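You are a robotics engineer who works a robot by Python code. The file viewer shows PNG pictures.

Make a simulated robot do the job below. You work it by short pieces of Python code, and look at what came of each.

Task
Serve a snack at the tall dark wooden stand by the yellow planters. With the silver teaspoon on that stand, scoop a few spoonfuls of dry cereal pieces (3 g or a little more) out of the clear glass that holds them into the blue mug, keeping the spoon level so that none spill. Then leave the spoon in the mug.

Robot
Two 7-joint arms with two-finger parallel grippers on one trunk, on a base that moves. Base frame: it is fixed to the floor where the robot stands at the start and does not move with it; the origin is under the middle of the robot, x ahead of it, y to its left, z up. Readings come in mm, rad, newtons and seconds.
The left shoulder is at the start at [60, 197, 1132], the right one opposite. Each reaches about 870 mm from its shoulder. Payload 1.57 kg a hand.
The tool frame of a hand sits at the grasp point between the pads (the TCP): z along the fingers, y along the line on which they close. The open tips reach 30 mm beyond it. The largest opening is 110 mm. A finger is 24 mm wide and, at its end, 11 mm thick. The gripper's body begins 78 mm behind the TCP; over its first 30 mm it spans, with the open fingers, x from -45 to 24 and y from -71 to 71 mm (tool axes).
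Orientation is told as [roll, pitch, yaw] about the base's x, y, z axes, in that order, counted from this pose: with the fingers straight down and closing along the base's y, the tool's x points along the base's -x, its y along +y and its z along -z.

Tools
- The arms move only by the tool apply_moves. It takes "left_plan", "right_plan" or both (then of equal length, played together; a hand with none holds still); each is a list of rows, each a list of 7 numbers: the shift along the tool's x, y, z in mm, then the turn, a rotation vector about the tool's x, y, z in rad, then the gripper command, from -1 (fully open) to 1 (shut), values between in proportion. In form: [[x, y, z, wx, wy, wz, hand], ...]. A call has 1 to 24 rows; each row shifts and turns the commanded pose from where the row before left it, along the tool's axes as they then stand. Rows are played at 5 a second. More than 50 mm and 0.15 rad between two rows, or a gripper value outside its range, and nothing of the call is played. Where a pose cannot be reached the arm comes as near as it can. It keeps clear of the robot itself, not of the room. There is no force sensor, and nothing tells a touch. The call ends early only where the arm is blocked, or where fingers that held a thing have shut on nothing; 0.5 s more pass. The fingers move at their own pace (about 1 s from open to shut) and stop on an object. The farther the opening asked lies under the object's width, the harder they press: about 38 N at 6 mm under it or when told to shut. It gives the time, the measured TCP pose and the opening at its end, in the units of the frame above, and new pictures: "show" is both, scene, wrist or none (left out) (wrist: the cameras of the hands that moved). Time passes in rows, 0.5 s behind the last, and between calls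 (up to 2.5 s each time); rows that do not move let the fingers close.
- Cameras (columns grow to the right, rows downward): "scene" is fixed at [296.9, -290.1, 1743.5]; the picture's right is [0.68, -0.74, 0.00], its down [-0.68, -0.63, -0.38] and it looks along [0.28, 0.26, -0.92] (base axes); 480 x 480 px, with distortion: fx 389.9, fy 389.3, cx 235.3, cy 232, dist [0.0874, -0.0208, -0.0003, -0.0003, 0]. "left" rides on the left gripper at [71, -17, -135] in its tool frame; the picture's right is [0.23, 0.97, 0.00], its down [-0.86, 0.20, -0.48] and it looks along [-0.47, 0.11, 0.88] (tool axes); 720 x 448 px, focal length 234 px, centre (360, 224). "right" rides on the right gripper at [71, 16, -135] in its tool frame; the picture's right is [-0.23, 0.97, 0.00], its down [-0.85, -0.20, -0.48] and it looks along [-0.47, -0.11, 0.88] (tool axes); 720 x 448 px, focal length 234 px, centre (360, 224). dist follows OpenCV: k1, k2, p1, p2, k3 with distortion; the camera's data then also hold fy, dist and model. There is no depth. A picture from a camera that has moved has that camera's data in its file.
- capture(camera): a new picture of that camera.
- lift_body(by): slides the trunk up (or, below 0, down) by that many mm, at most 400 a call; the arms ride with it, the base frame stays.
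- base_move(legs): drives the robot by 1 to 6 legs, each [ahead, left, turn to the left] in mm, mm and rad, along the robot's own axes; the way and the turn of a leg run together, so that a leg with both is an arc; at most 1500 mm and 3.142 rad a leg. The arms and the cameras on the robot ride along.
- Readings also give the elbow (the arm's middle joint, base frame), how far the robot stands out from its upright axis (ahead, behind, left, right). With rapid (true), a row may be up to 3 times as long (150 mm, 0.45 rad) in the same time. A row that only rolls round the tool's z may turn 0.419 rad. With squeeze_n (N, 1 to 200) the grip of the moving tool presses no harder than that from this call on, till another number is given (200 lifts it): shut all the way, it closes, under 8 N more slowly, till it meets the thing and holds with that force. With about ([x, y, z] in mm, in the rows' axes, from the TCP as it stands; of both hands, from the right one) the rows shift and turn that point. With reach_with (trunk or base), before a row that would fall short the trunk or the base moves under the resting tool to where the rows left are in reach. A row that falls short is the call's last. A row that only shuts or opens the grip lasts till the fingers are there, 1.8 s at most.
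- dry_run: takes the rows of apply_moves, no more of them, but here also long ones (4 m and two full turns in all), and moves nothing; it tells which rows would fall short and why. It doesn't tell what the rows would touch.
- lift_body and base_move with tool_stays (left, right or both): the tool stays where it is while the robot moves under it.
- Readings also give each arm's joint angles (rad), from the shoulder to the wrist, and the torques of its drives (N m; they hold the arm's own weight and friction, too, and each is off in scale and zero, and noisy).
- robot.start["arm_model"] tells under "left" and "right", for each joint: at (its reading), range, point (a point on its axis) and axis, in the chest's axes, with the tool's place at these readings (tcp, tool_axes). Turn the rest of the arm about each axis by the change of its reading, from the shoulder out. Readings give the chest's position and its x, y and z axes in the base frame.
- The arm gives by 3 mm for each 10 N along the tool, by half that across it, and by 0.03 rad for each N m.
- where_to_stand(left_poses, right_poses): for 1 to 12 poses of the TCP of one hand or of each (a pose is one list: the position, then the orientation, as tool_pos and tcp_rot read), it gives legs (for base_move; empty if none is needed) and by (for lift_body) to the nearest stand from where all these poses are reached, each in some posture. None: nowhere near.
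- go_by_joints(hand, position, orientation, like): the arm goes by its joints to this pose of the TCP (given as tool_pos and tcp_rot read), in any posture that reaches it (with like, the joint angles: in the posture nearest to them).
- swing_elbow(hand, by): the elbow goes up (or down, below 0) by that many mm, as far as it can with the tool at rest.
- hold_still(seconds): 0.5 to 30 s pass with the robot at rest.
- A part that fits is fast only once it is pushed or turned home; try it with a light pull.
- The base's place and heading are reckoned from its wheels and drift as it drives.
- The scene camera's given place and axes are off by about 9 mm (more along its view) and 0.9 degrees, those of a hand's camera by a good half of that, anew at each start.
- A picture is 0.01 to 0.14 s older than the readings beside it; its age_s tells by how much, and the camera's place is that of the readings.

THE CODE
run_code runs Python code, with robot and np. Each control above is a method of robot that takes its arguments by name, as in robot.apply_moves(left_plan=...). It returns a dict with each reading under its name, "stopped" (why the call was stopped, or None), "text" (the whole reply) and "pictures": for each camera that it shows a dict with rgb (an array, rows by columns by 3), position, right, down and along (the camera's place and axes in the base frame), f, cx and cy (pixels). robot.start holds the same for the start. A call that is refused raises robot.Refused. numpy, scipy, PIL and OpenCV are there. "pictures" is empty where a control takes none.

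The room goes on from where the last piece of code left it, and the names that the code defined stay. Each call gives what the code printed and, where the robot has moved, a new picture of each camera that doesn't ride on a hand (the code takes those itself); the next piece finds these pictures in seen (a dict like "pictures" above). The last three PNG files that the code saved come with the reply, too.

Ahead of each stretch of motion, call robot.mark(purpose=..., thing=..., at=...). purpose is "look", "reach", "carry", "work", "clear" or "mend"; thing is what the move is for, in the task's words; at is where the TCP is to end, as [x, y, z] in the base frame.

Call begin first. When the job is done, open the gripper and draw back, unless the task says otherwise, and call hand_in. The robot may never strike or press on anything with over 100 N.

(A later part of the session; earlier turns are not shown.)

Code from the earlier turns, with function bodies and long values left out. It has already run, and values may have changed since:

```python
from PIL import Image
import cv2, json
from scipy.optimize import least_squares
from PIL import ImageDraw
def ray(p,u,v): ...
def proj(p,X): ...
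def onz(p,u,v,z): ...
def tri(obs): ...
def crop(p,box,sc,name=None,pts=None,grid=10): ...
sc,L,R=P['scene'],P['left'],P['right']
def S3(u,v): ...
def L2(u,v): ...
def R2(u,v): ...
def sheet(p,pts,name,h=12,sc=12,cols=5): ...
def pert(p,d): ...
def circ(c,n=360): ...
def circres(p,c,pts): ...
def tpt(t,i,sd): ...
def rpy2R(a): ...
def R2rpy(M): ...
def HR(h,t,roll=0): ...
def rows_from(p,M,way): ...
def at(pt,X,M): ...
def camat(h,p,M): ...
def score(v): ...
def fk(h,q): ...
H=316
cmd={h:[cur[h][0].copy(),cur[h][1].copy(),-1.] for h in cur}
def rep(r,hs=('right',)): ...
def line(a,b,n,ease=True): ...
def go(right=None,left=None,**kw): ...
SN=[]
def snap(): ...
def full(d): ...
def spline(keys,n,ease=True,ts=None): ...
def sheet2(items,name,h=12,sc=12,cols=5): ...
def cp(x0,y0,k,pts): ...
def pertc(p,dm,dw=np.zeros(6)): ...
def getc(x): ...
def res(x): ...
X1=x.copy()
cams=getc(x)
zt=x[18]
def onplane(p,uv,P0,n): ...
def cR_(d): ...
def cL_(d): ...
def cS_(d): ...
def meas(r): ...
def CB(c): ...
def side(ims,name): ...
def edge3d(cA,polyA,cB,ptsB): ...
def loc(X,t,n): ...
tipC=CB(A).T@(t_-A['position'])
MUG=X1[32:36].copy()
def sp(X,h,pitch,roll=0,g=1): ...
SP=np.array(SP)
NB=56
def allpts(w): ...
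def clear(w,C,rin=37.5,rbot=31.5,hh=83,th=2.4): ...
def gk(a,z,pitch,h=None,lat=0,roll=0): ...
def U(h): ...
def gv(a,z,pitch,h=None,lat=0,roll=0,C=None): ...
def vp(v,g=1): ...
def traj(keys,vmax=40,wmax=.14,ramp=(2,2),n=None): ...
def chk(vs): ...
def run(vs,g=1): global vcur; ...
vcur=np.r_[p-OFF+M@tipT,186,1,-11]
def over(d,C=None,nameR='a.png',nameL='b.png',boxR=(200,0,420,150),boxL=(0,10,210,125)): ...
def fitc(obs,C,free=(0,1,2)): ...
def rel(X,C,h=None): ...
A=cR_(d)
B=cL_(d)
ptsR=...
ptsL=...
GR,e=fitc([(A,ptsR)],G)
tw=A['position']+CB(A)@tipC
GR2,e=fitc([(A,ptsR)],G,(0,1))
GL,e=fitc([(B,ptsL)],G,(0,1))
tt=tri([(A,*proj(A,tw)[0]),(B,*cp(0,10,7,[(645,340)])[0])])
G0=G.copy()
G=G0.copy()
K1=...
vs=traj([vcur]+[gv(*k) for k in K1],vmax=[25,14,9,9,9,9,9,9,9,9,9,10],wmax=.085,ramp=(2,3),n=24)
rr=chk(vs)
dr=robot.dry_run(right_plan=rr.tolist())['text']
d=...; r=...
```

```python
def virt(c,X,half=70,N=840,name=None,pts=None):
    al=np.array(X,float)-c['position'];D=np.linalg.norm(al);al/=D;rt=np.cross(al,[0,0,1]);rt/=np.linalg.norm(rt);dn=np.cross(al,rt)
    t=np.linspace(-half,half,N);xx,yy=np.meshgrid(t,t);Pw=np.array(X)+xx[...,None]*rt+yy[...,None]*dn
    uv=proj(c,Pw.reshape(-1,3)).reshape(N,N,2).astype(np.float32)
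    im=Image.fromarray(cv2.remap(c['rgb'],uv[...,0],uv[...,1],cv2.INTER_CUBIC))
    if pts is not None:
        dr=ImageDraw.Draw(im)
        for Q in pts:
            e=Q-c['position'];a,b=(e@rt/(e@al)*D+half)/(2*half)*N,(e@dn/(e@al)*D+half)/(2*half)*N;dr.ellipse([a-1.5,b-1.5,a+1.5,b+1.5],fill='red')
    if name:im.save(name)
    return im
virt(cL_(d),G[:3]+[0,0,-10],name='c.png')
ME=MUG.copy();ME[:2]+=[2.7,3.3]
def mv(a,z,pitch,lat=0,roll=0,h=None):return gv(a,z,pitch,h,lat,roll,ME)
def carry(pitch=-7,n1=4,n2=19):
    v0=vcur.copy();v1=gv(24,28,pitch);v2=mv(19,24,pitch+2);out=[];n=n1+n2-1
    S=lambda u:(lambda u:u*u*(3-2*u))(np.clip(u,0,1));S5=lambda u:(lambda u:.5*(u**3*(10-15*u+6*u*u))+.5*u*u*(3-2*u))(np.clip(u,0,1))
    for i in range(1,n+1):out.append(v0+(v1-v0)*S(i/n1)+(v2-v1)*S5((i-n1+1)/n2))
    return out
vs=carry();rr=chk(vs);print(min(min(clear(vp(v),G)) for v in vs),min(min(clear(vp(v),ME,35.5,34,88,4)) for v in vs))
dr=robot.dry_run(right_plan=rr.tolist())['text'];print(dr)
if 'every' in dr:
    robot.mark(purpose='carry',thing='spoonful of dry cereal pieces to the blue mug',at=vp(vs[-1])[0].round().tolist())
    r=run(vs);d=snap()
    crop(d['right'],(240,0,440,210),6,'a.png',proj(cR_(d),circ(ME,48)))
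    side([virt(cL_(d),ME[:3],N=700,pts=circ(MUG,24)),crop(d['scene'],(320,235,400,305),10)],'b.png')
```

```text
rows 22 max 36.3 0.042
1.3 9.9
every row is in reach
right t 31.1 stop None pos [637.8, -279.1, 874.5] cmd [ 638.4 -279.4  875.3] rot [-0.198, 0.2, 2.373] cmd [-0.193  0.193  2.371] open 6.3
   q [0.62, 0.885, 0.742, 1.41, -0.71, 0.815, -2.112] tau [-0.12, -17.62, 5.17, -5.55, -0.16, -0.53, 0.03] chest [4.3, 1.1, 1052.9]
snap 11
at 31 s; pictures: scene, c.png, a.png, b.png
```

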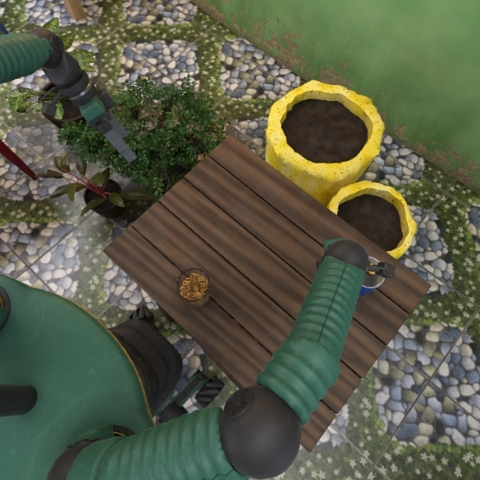

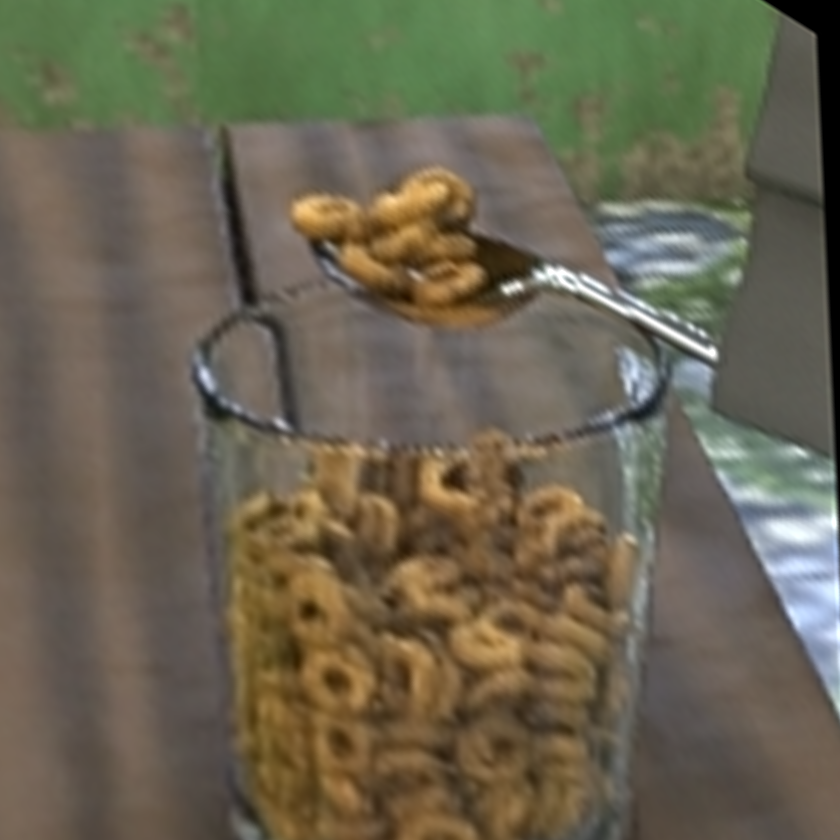

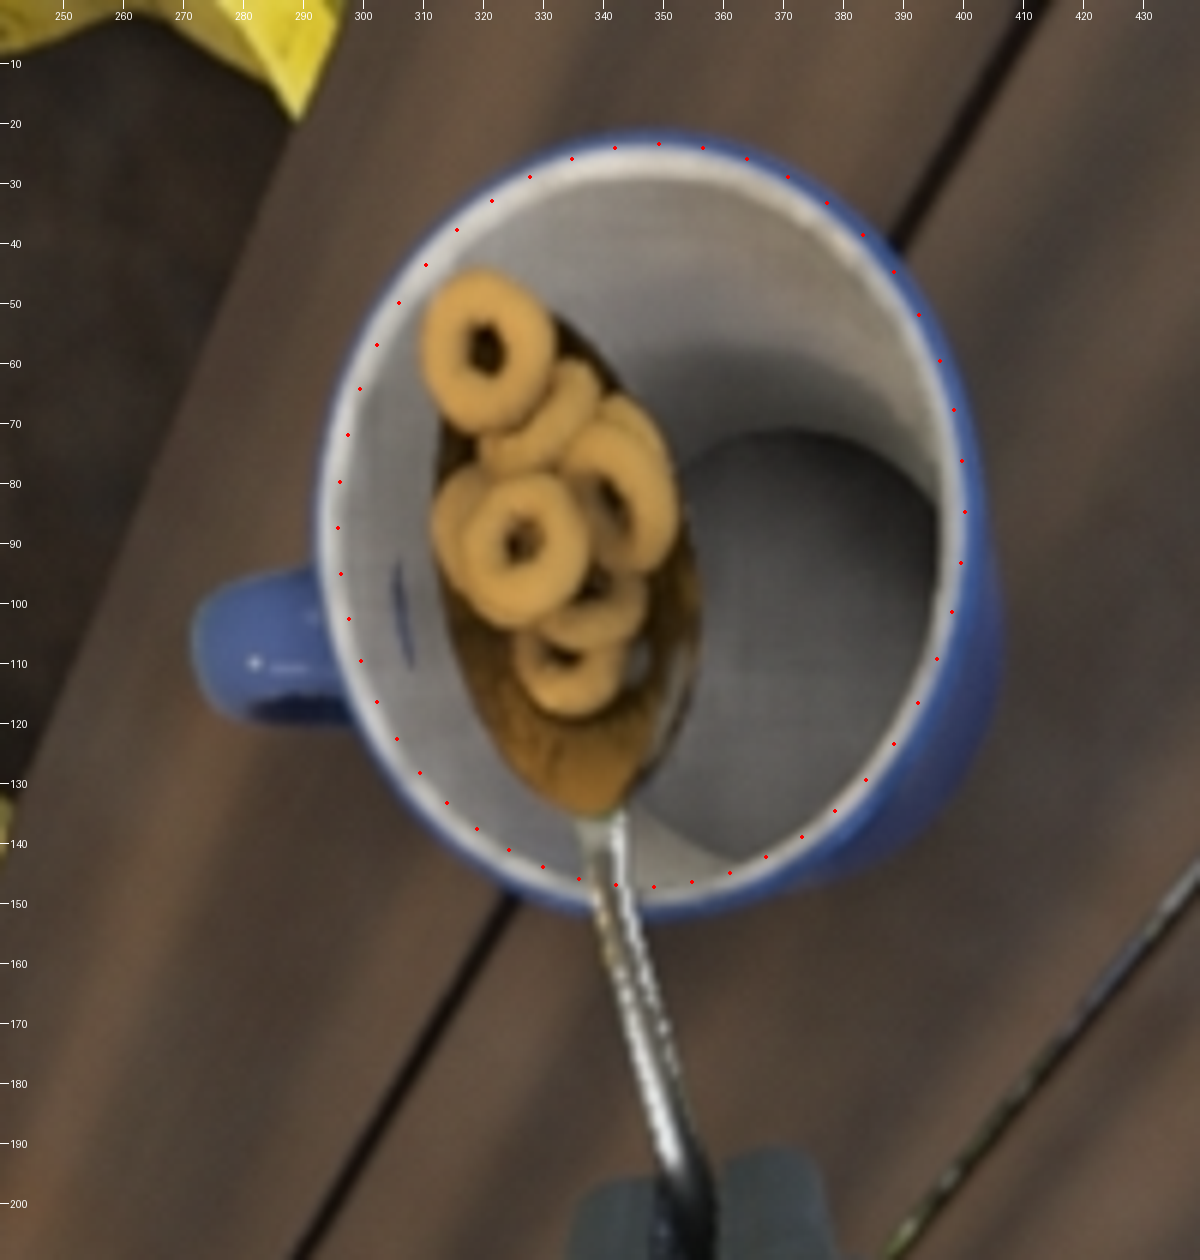

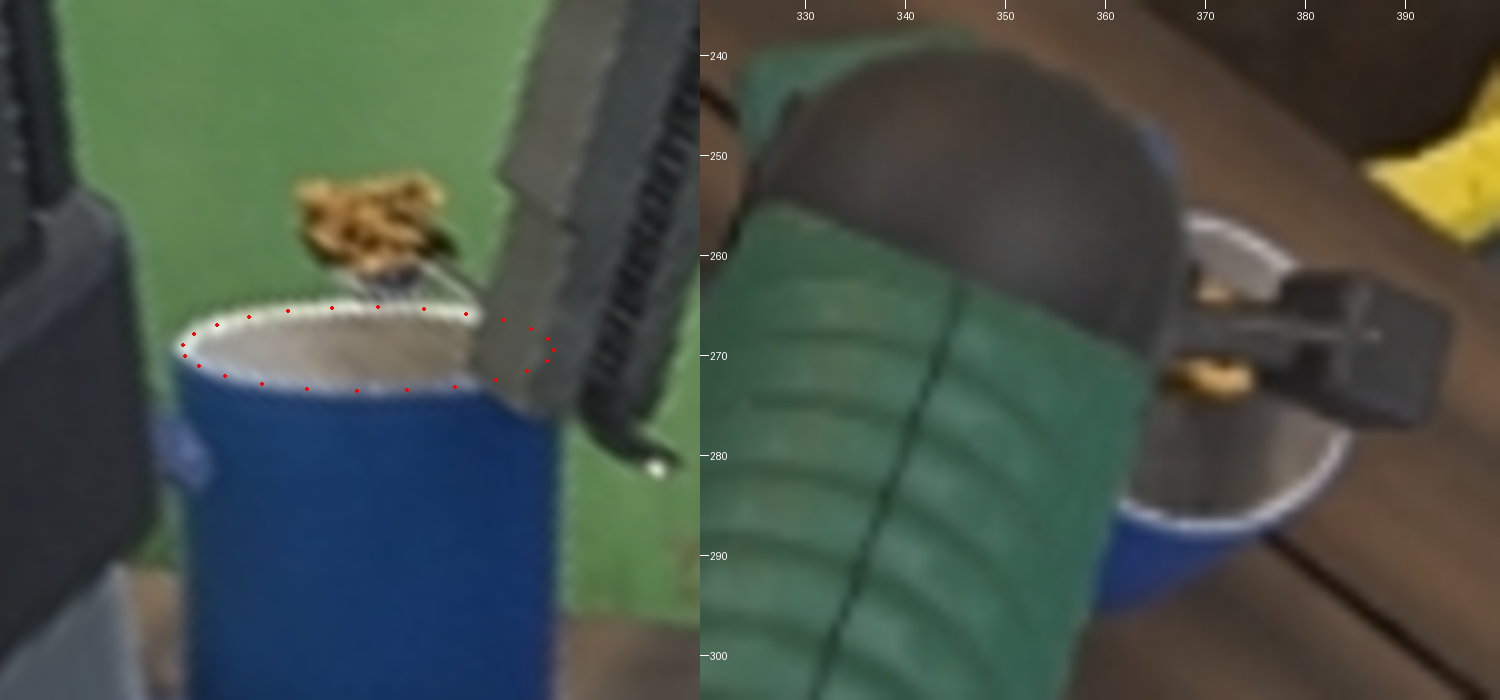

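```python
A=cR_(d);tw=A['position']+CB(A)@tipC
ptsM=cp(240,0,6,[(650,160),(780,195),(880,285),(940,420),(950,560),(920,700),(850,810),(760,875),(670,897),(540,875),(430,795),(355,660),(335,520),(360,370),(430,255),(540,180)])
MR,e=fitc([(A,ptsM)],ME);print(MR,e,rel(tw,MR),rel(vcur[:3],ME))
ptsF=cp(240,0,6,[(690,462),(730,438),(790,428),(850,438),(900,468),(930,505),(650,825),(690,848),(730,860)])
print(fitc([(A,ptsF)],np.r_[MR[:2],755,30],(2,3)))
A0=cR_(SN[10]);ptsG=cp(240,0,7,[(730,205),(900,238),(1015,325),(1100,480),(1130,650),(1095,850),(1000,1000),(870,1085),(790,1105),(625,1100),(520,1032),(400,880),(347,683),(365,500),(450,335),(580,235)])
GR,e=fitc([(A0,ptsG)],G);print(GR,e,rel(A0['position']+CB(A0)@tipC,GR))
KD=[(19,4,13,4,14),(18,-14,30,8,38),(13,-28,45,8,70)]
vs=traj([vcur]+[mv(*k) for k in KD],vmax=14,wmax=.13,ramp=(2,3));rr=chk(vs)
for v in vs:print(rel(v[:3],ME),v[4:].round(),clear(vp(v),ME,35.5,34,88,4),int(np.linalg.norm(vp(v)[0]-243*vp(v)[1][:,2]-[61,-196,1052])))
print(robot.dry_run(right_plan=rr.tolist())['text'])
```

```text
[ 701.852 -334.237  839.313   37.219] 1.11 [17.6  2.1 24.3] [19.  0. 24.]
(array([ 701.852, -334.237,  752.341,   33.743]), np.float64(2.25))
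[401.611 -47.38  836.297  38.734] 1.46 [24.6  1.6 16.5]
rows 15 max 4.1 0.122
[19.   0.2 22.8] [-4.  1.] [19.0, 18.0, 29.5] 524
[19.1  1.3 17.4] [1. 4.] [17.4, 16.7, 30.7] 535
[19.1  2.5 11.1] [7. 8.] [15.8, 15.4, 31.5] 548
[19.   3.7  5.4] [12. 13.] [14.5, 14.3, 31.9] 559
[18.9  4.8  0.2] [16. 18.] [13.5, 13.4, 32.0] 566
[18.8  5.9 -4.4] [21. 23.] [12.8, 12.7, 31.8] 571
[18.6  6.9 -8.6] [25. 29.] [12.3, 12.2, 31.6] 573
[ 18.2   7.7 -12.4] [28. 35.] [12.0, 11.9, 31.4] 573
[ 17.7   8.3 -15.8] [32. 41.] [11.7, 11.7, 31.3] 570
[ 16.9   8.6 -19.1] [35. 48.] [11.5, 11.5, 31.4] 566
[ 16.    8.7 -22. ] [38. 54.] [11.4, 11.3, 31.5] 558
[ 14.9   8.6 -24.7] [41. 60.] [11.2, 11.2, 31.8] 549
[ 13.8   8.3 -26.8] [44. 66.] [11.1, 11.1, 32.0] 539
[ 13.1   8.  -27.8] [45. 69.] [11.1, 11.1, 32.2] 532
[ 13.   8. -28.] [45. 70.] [11.1, 11.1, 32.3] 531
every row is in reach
at 31 s; pictures: scene
```

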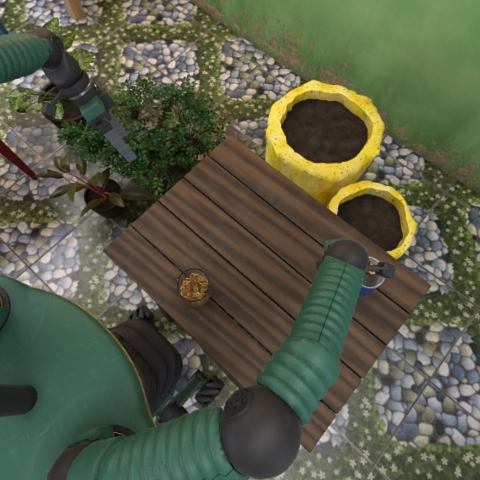

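```python
ME[:3]+=1.4*U(H)-2.1*U(H+90);G[:3]+=.8*U(H)-.8*U(H+90)+[0,0,.5]
KD=[(19,2,13,4,14),(18,-17,30,8,38),(13,-31,45,8,70)]
cm=lambda v:clear(vp(v),ME,35.5,34,88,4)
CAMB=np.array([(x,y,z) for x in(45,95) for y in(-8,40) for z in(-160,-115)]+[(x,y,z) for x in(-45,30) for y in(-90,90) for z in(-78,-130)])
def safe(vs):
    rr=chk(vs);a=min(min(clear(vp(v),G)) for v in vs);b=min(min(cm(v)) for v in vs)
    Q=np.concatenate([vp(v)[0]+CAMB@vp(v)[1].T for v in vs])
    c=min(np.hypot(np.maximum(np.linalg.norm(Q[:,:2]-C[:2],axis=1)-41,0),np.maximum(Q[:,2]-C[2],0)).min() for C in(G,ME))
    w=max(np.linalg.norm(vp(v)[0]-243*vp(v)[1][:,2]-[61,-196,1052]) for v in vs)
    dr=robot.dry_run(right_plan=rr[:24].tolist())['text'];print('glass',a,'mug',b,'body',round(c),'low',Q[:,2].min().round(),'wrist',round(w),dr)
    return a>1.5 and b>3 and c>15 and 'every' in dr
def dump():
    vs=traj([vcur]+[mv(*k) for k in KD],vmax=14,wmax=.13,ramp=(2,3))
    assert safe(vs)
    robot.mark(purpose='work',thing='dry cereal pieces into the blue mug',at=vp(vs[-1])[0].round().tolist());return run(vs)
def back():
    vs=traj([vcur,mv(-2,18,47,5,64),mv(-70,36,52,0,52),gv(90,36,68,None,0,12),gv(5,22,72),gv(-10,8,72)],vmax=[25,30,46,46,30,20],wmax=.14,ramp=(2,2))
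    assert safe(vs)
    robot.mark(purpose='reach',thing='dry cereal pieces in the clear glass',at=vp(vs[-1])[0].round().tolist());return run(vs)
r=dump();d=snap();print(r['right_elbow'])
side([virt(cL_(d),ME[:3],N=700),crop(d['scene'],(320,235,400,305),10)],'c.png')
if not r['stopped']:
    r=back();d=snap();over(d)
```

```text
rows 15 max 4.1 0.122
glass 255.3 mug 9.4 body 93 low 813.0 wrist 575 every row is in reach
right t 35.1 stop None pos [652.5, -305.1, 885.7] cmd [ 652.5 -306.7  884.9] rot [-1.319, -0.744, 2.239] cmd [-1.319 -0.747  2.236] open 6.3
   q [1.239, 1.649, 1.299, 1.332, 0.028, 0.723, -2.604] tau [-0.26, -16.27, 9.85, -0.74, 0.81, 0.2, 0.02] chest [3.0, -0.8, 1051.3]
snap 12
[191.9, -480.8, 1017.6]
rows 15 max 39.2 0.135
glass 22.3 mug 11.4 body 94 low 818.0 wrist 533 every row is in reach
right t 39.2 stop None pos [382.5, -37.2, 950.2] cmd [382.4 -37.5 949.5] rot [-0.194, -1.152, 2.37] cmd [-0.186 -1.151  2.367] open 6.3
   q [0.869, 1.169, 1.21, 1.784, 0.026, 1.255, -1.981] tau [-0.17, -12.4, 8.16, -2.68, 1.05, 0.42, -0.04] chest [3.6, 0.5, 1052.5]
snap 13
tip by cam [396.1 -39.3 846. ] planned [394.4 -44.2 844.1]
at 39 s; pictures: scene, c.png, a.png, b.png
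```

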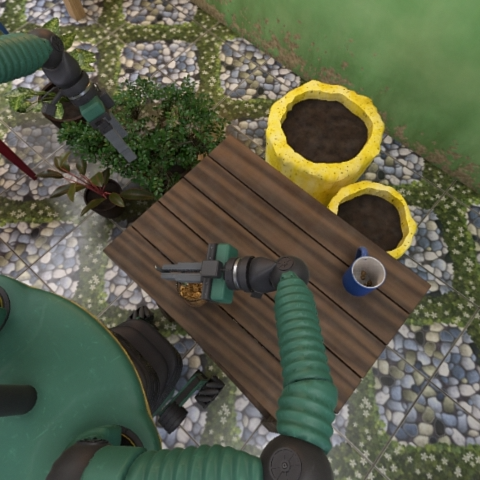

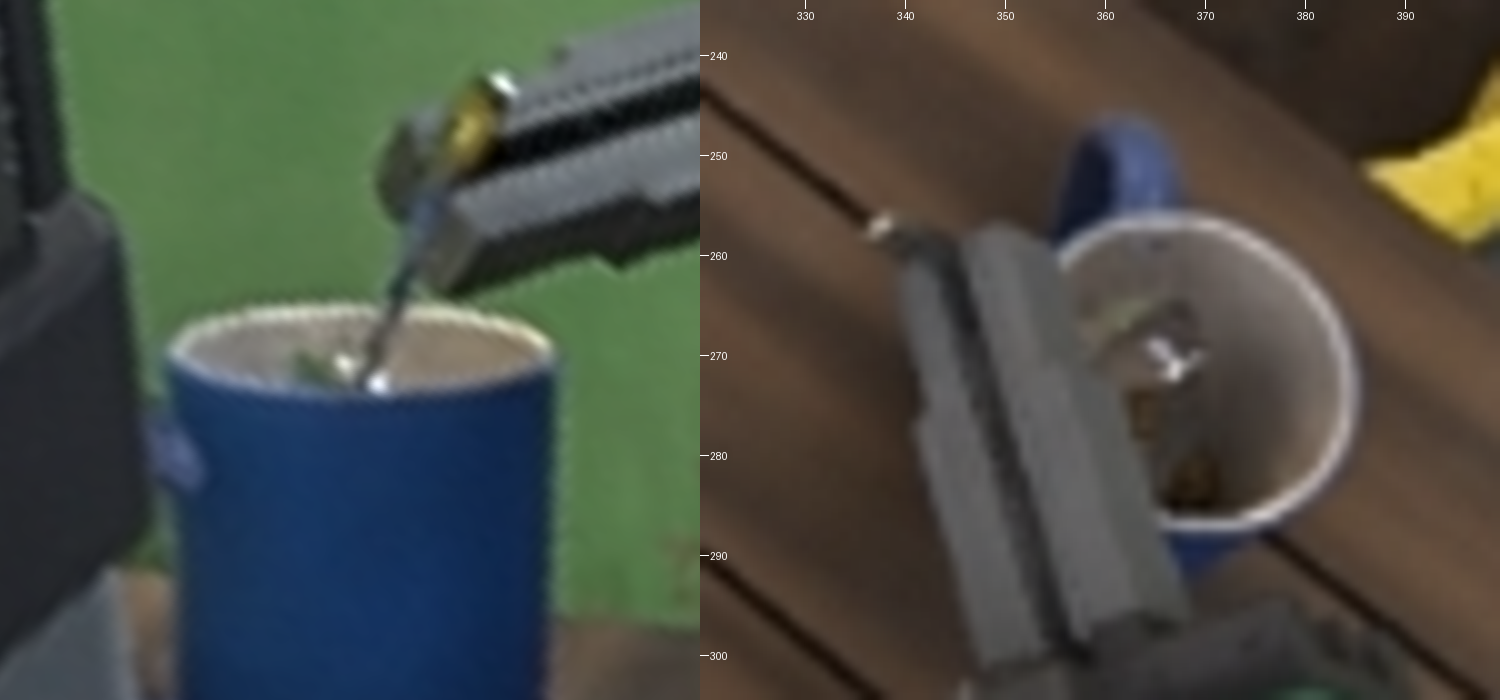

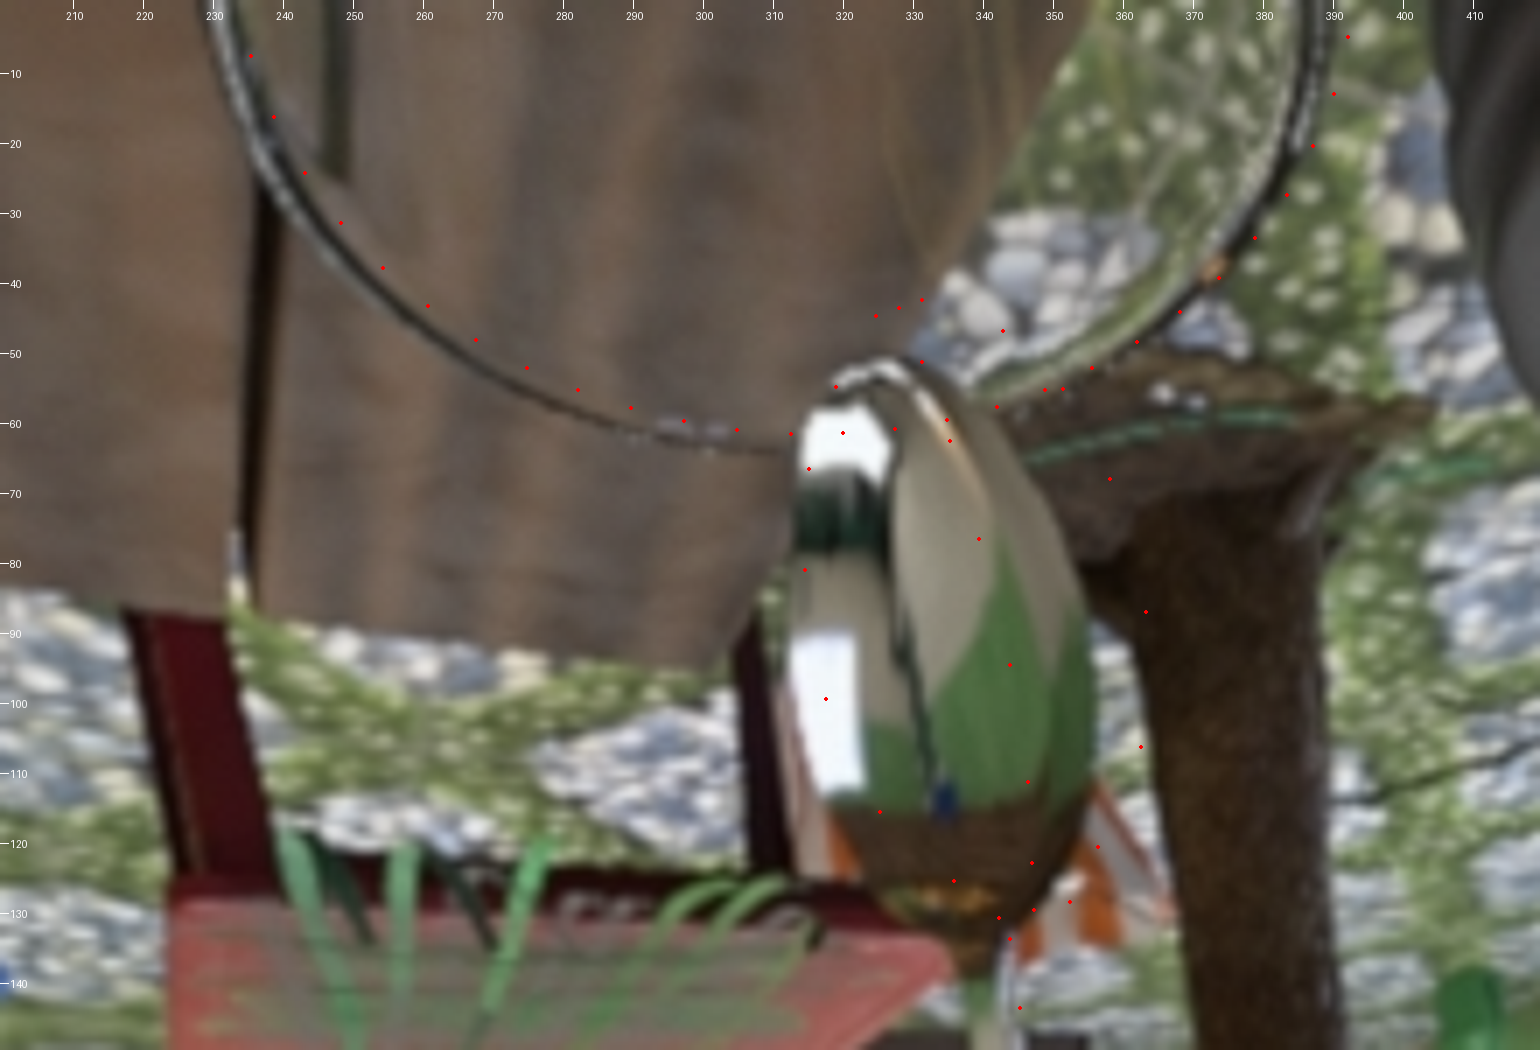

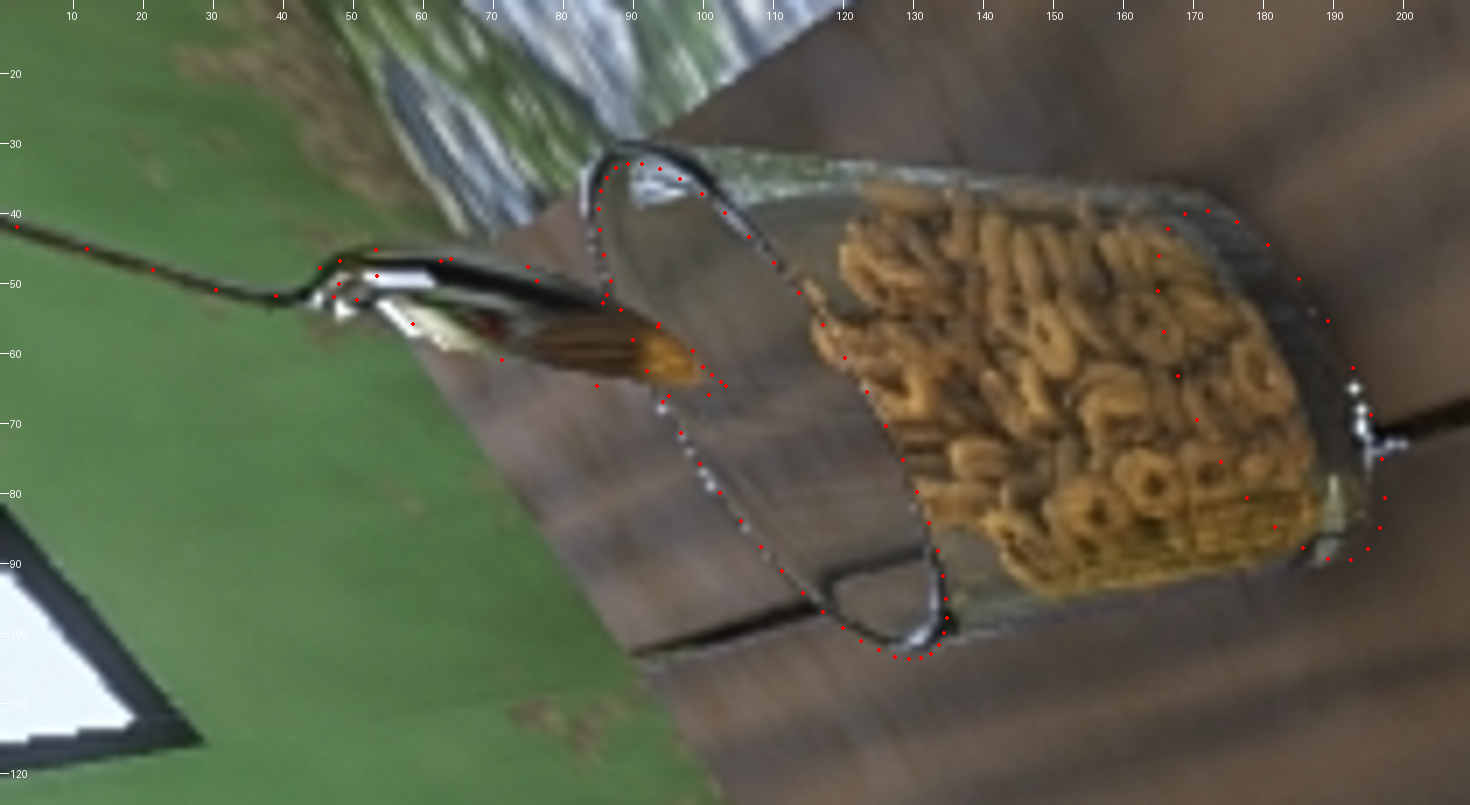

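```python
def scoop(e=0):
    K=[(-12,-28-e,72),(-7,-41-e,69+.2*e),(3,-51-e,62+.4*e),(14,-56-e,55+.7*e),(23,-55-e,49+.8*e),(27,-47-e*.7,42+.5*e),(29,-37,35),(30,-26,26),(31,-14,17),(31,-1,8),(25,24,-3)]
    vs=traj([vcur]+[gv(*k) for k in K],vmax=[25,15,9,9,9,9,9,9,9,9,10,12],wmax=.085,ramp=(2,3),n=24)
    assert safe(vs)
    robot.mark(purpose='work',thing='dry cereal pieces in the clear glass',at=vp(vs[-1])[0].round().tolist());return run(vs)
def lookG():
    d=snap();side([crop(d['right'],(270,10,420,170),5,None,proj(cR_(d),circ(G,24))),virt(cL_(d),G[:3]+[0,0,-10],N=800)],'a.png');return d
r=scoop(3);d=lookG()
```

```text
rows 24 max 16.0 0.073
glass 3.5 mug 321.6 body 84 low 858.0 wrist 447 every row is in reach
right t 44.2 stop None pos [342.8, 1.7, 876.2] cmd [342.8   0.8 875.9] rot [-0.193, 0.155, 2.372] cmd [-0.193  0.158  2.371] open 6.3
   q [0.002, 0.248, 0.759, 2.372, -0.716, 0.478, -1.038] tau [-0.14, -7.14, 2.17, -5.1, -0.14, -0.07, -0.04] chest [1.9, 1.3, 1051.3]
snap 14
at 44 s; pictures: scene, a.png
```

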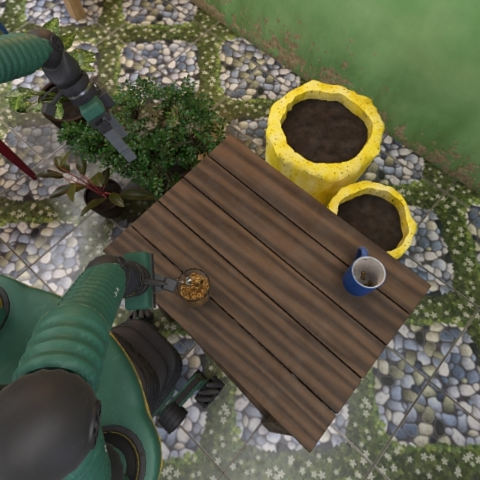

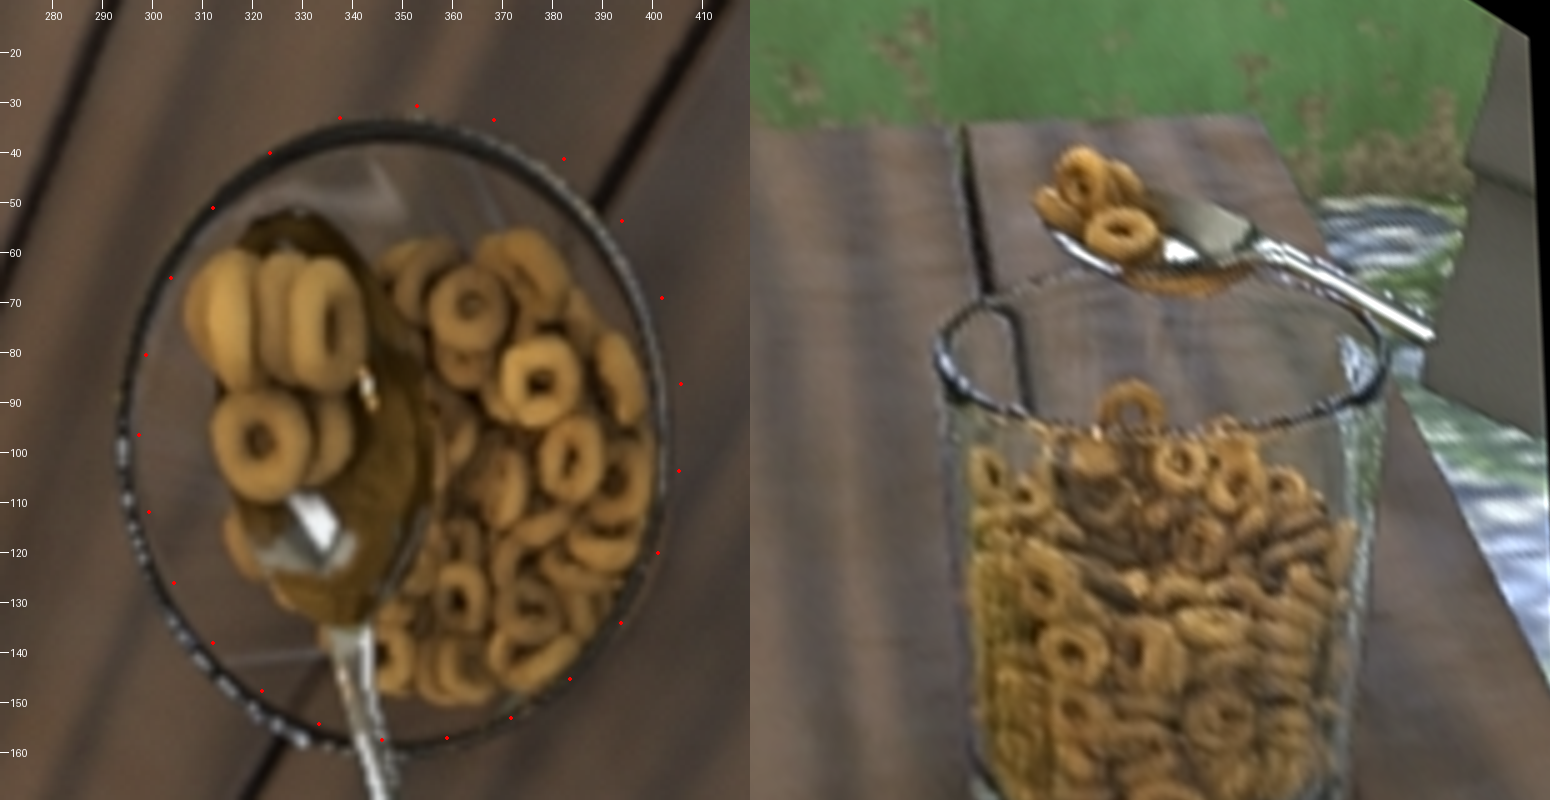

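```python
def carry(pitch=-6,roll=4,n1=4,n2=19):
    v0=vcur.copy();v1=gv(25,34,pitch,None,0,roll);v2=mv(19,25,pitch+2,0,roll);vs=[];n=n1+n2-1
    S=lambda u:(lambda u:u*u*(3-2*u))(np.clip(u,0,1));S5=lambda u:(lambda u:.5*(u**3*(10-15*u+6*u*u))+.5*u*u*(3-2*u))(np.clip(u,0,1))
    for i in range(1,n+1):vs.append(v0+(v1-v0)*S(i/n1)+(v2-v1)*S5((i-n1+1)/n2))
    assert safe(vs)
    robot.mark(purpose='carry',thing='spoonful of dry cereal pieces to the blue mug',at=vp(vs[-1])[0].round().tolist());return run(vs)
def gam(im,g=.6):return Image.fromarray((255*(np.array(im)/255.)**g).astype('uint8'))
def lookM():
    d=snap();gam(crop(d['right'],(280,15,420,160),8,None,proj(cR_(d),circ(ME,24))),.75).save('b.png');return d
r=carry();d=lookM()
```

```text
rows 22 max 36.3 0.03
glass 7.7 mug 11.8 body 111 low 921.0 wrist 516 every row is in reach
right t 49.5 stop None pos [638.0, -281.7, 877.0] cmd [ 637.2 -283.   877.9] rot [-0.265, 0.176, 2.362] cmd [-0.264  0.175  2.363] open 6.3
   q [0.67, 0.88, 0.754, 1.435, -0.634, 0.761, -2.185] tau [-0.41, -17.43, 5.08, -5.49, -0.08, -0.56, 0.02] chest [2.6, -0.5, 1051.8]
snap 15
at 49 s; pictures: scene, b.png
```

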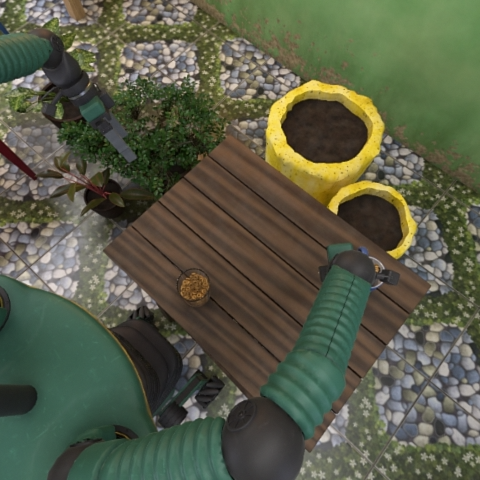

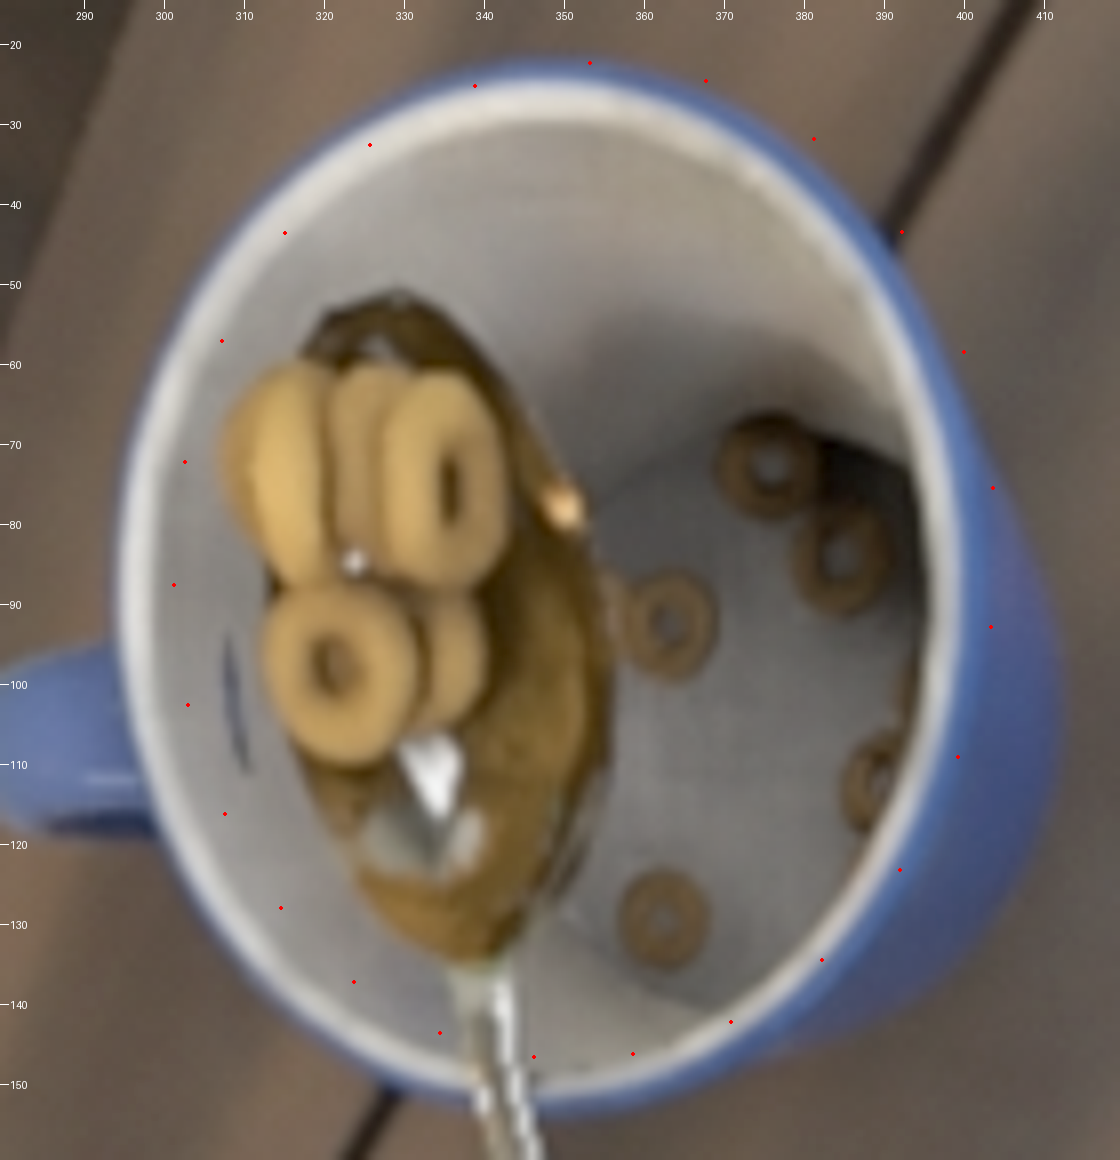

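```python
def scoop(e=0):
    K=[(-12,-28-e,72,0),(-7,-41-e,69+.2*e,0),(3,-51-e,62+.4*e,1),(14,-56-e,55+.7*e,2),(23,-55-e,49+.8*e,3),(28,-47-e*.7,41+.5*e,3),(30.5,-37,33.5,3),(31.5,-26,25,3),(32.5,-14,15.5,3),(32.5,-1,7,3),(25,24,-3,3)]
    vs=traj([vcur]+[gv(*k[:3],roll=k[3]) for k in K],vmax=[25,15,9,9,9,9,9,9,9,9,10,12],wmax=.085,ramp=(2,3),n=24)
    assert safe(vs)
    robot.mark(purpose='work',thing='dry cereal pieces in the clear glass',at=vp(vs[-1])[0].round().tolist());return run(vs)
r=dump()
if not r['stopped']:r=back()
if not r['stopped']:r=scoop(5)
d=lookG()
```

```text
rows 14 max 4.0 0.129
glass 256.4 mug 9.4 body 93 low 813.0 wrist 575 every row is in reach
right t 53.3 stop None pos [651.6, -305.2, 883.9] cmd [ 652.5 -306.7  884.9] rot [-1.317, -0.746, 2.237] cmd [-1.319 -0.747  2.236] open 1.4
   q [1.237, 1.635, 1.278, 1.333, 0.066, 0.723, -2.625] tau [0.31, -17.04, 9.83, -0.33, 0.8, 0.21, -0.02] chest [3.4, 0.4, 1052.0]
rows 15 max 39.2 0.135
glass 22.3 mug 11.4 body 94 low 818.0 wrist 533 every row is in reach
right t 57.5 stop None pos [381.9, -37.8, 949.8] cmd [382.4 -37.5 949.5] rot [-0.179, -1.151, 2.361] cmd [-0.186 -1.151  2.367] open 1.4
   q [0.86, 1.152, 1.19, 1.782, 0.044, 1.26, -1.997] tau [-0.19, -12.54, 8.12, -2.57, 1.07, 0.41, -0.01] chest [2.8, -0.4, 1051.3]
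rows 24 max 16.6 0.076
glass -19.2 mug 319.9 body 84 low 855.0 wrist 447 every row is in reach
Traceback (most recent call last):
  File "code34", line 9, in <module>
    if not r['stopped']:r=scoop(5)
                          ~~~~~^^^
  File "code34", line 5, in scoop
    assert safe(vs)
           ~~~~^^^^
AssertionError
at 58 s; pictures: scene
```

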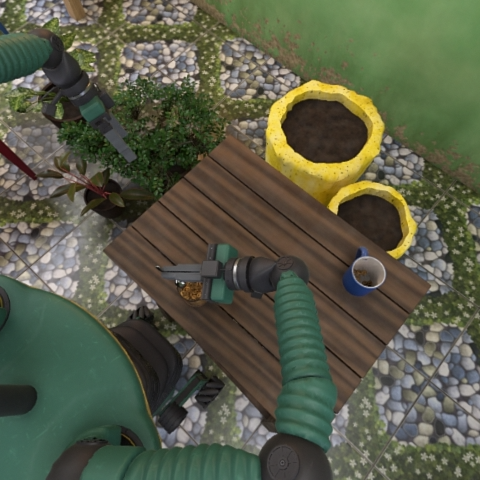

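```python
d=snap();over(d,boxR=(220,0,440,220))
crop(d['scene'],(95,125,445,460),4,'c.png',grid=20)
```

```text
snap 16
tip by cam [394.3 -40.2 844.7] planned [394.4 -44.2 844.1]
at 58 s; pictures: a.png, b.png, c.png
```

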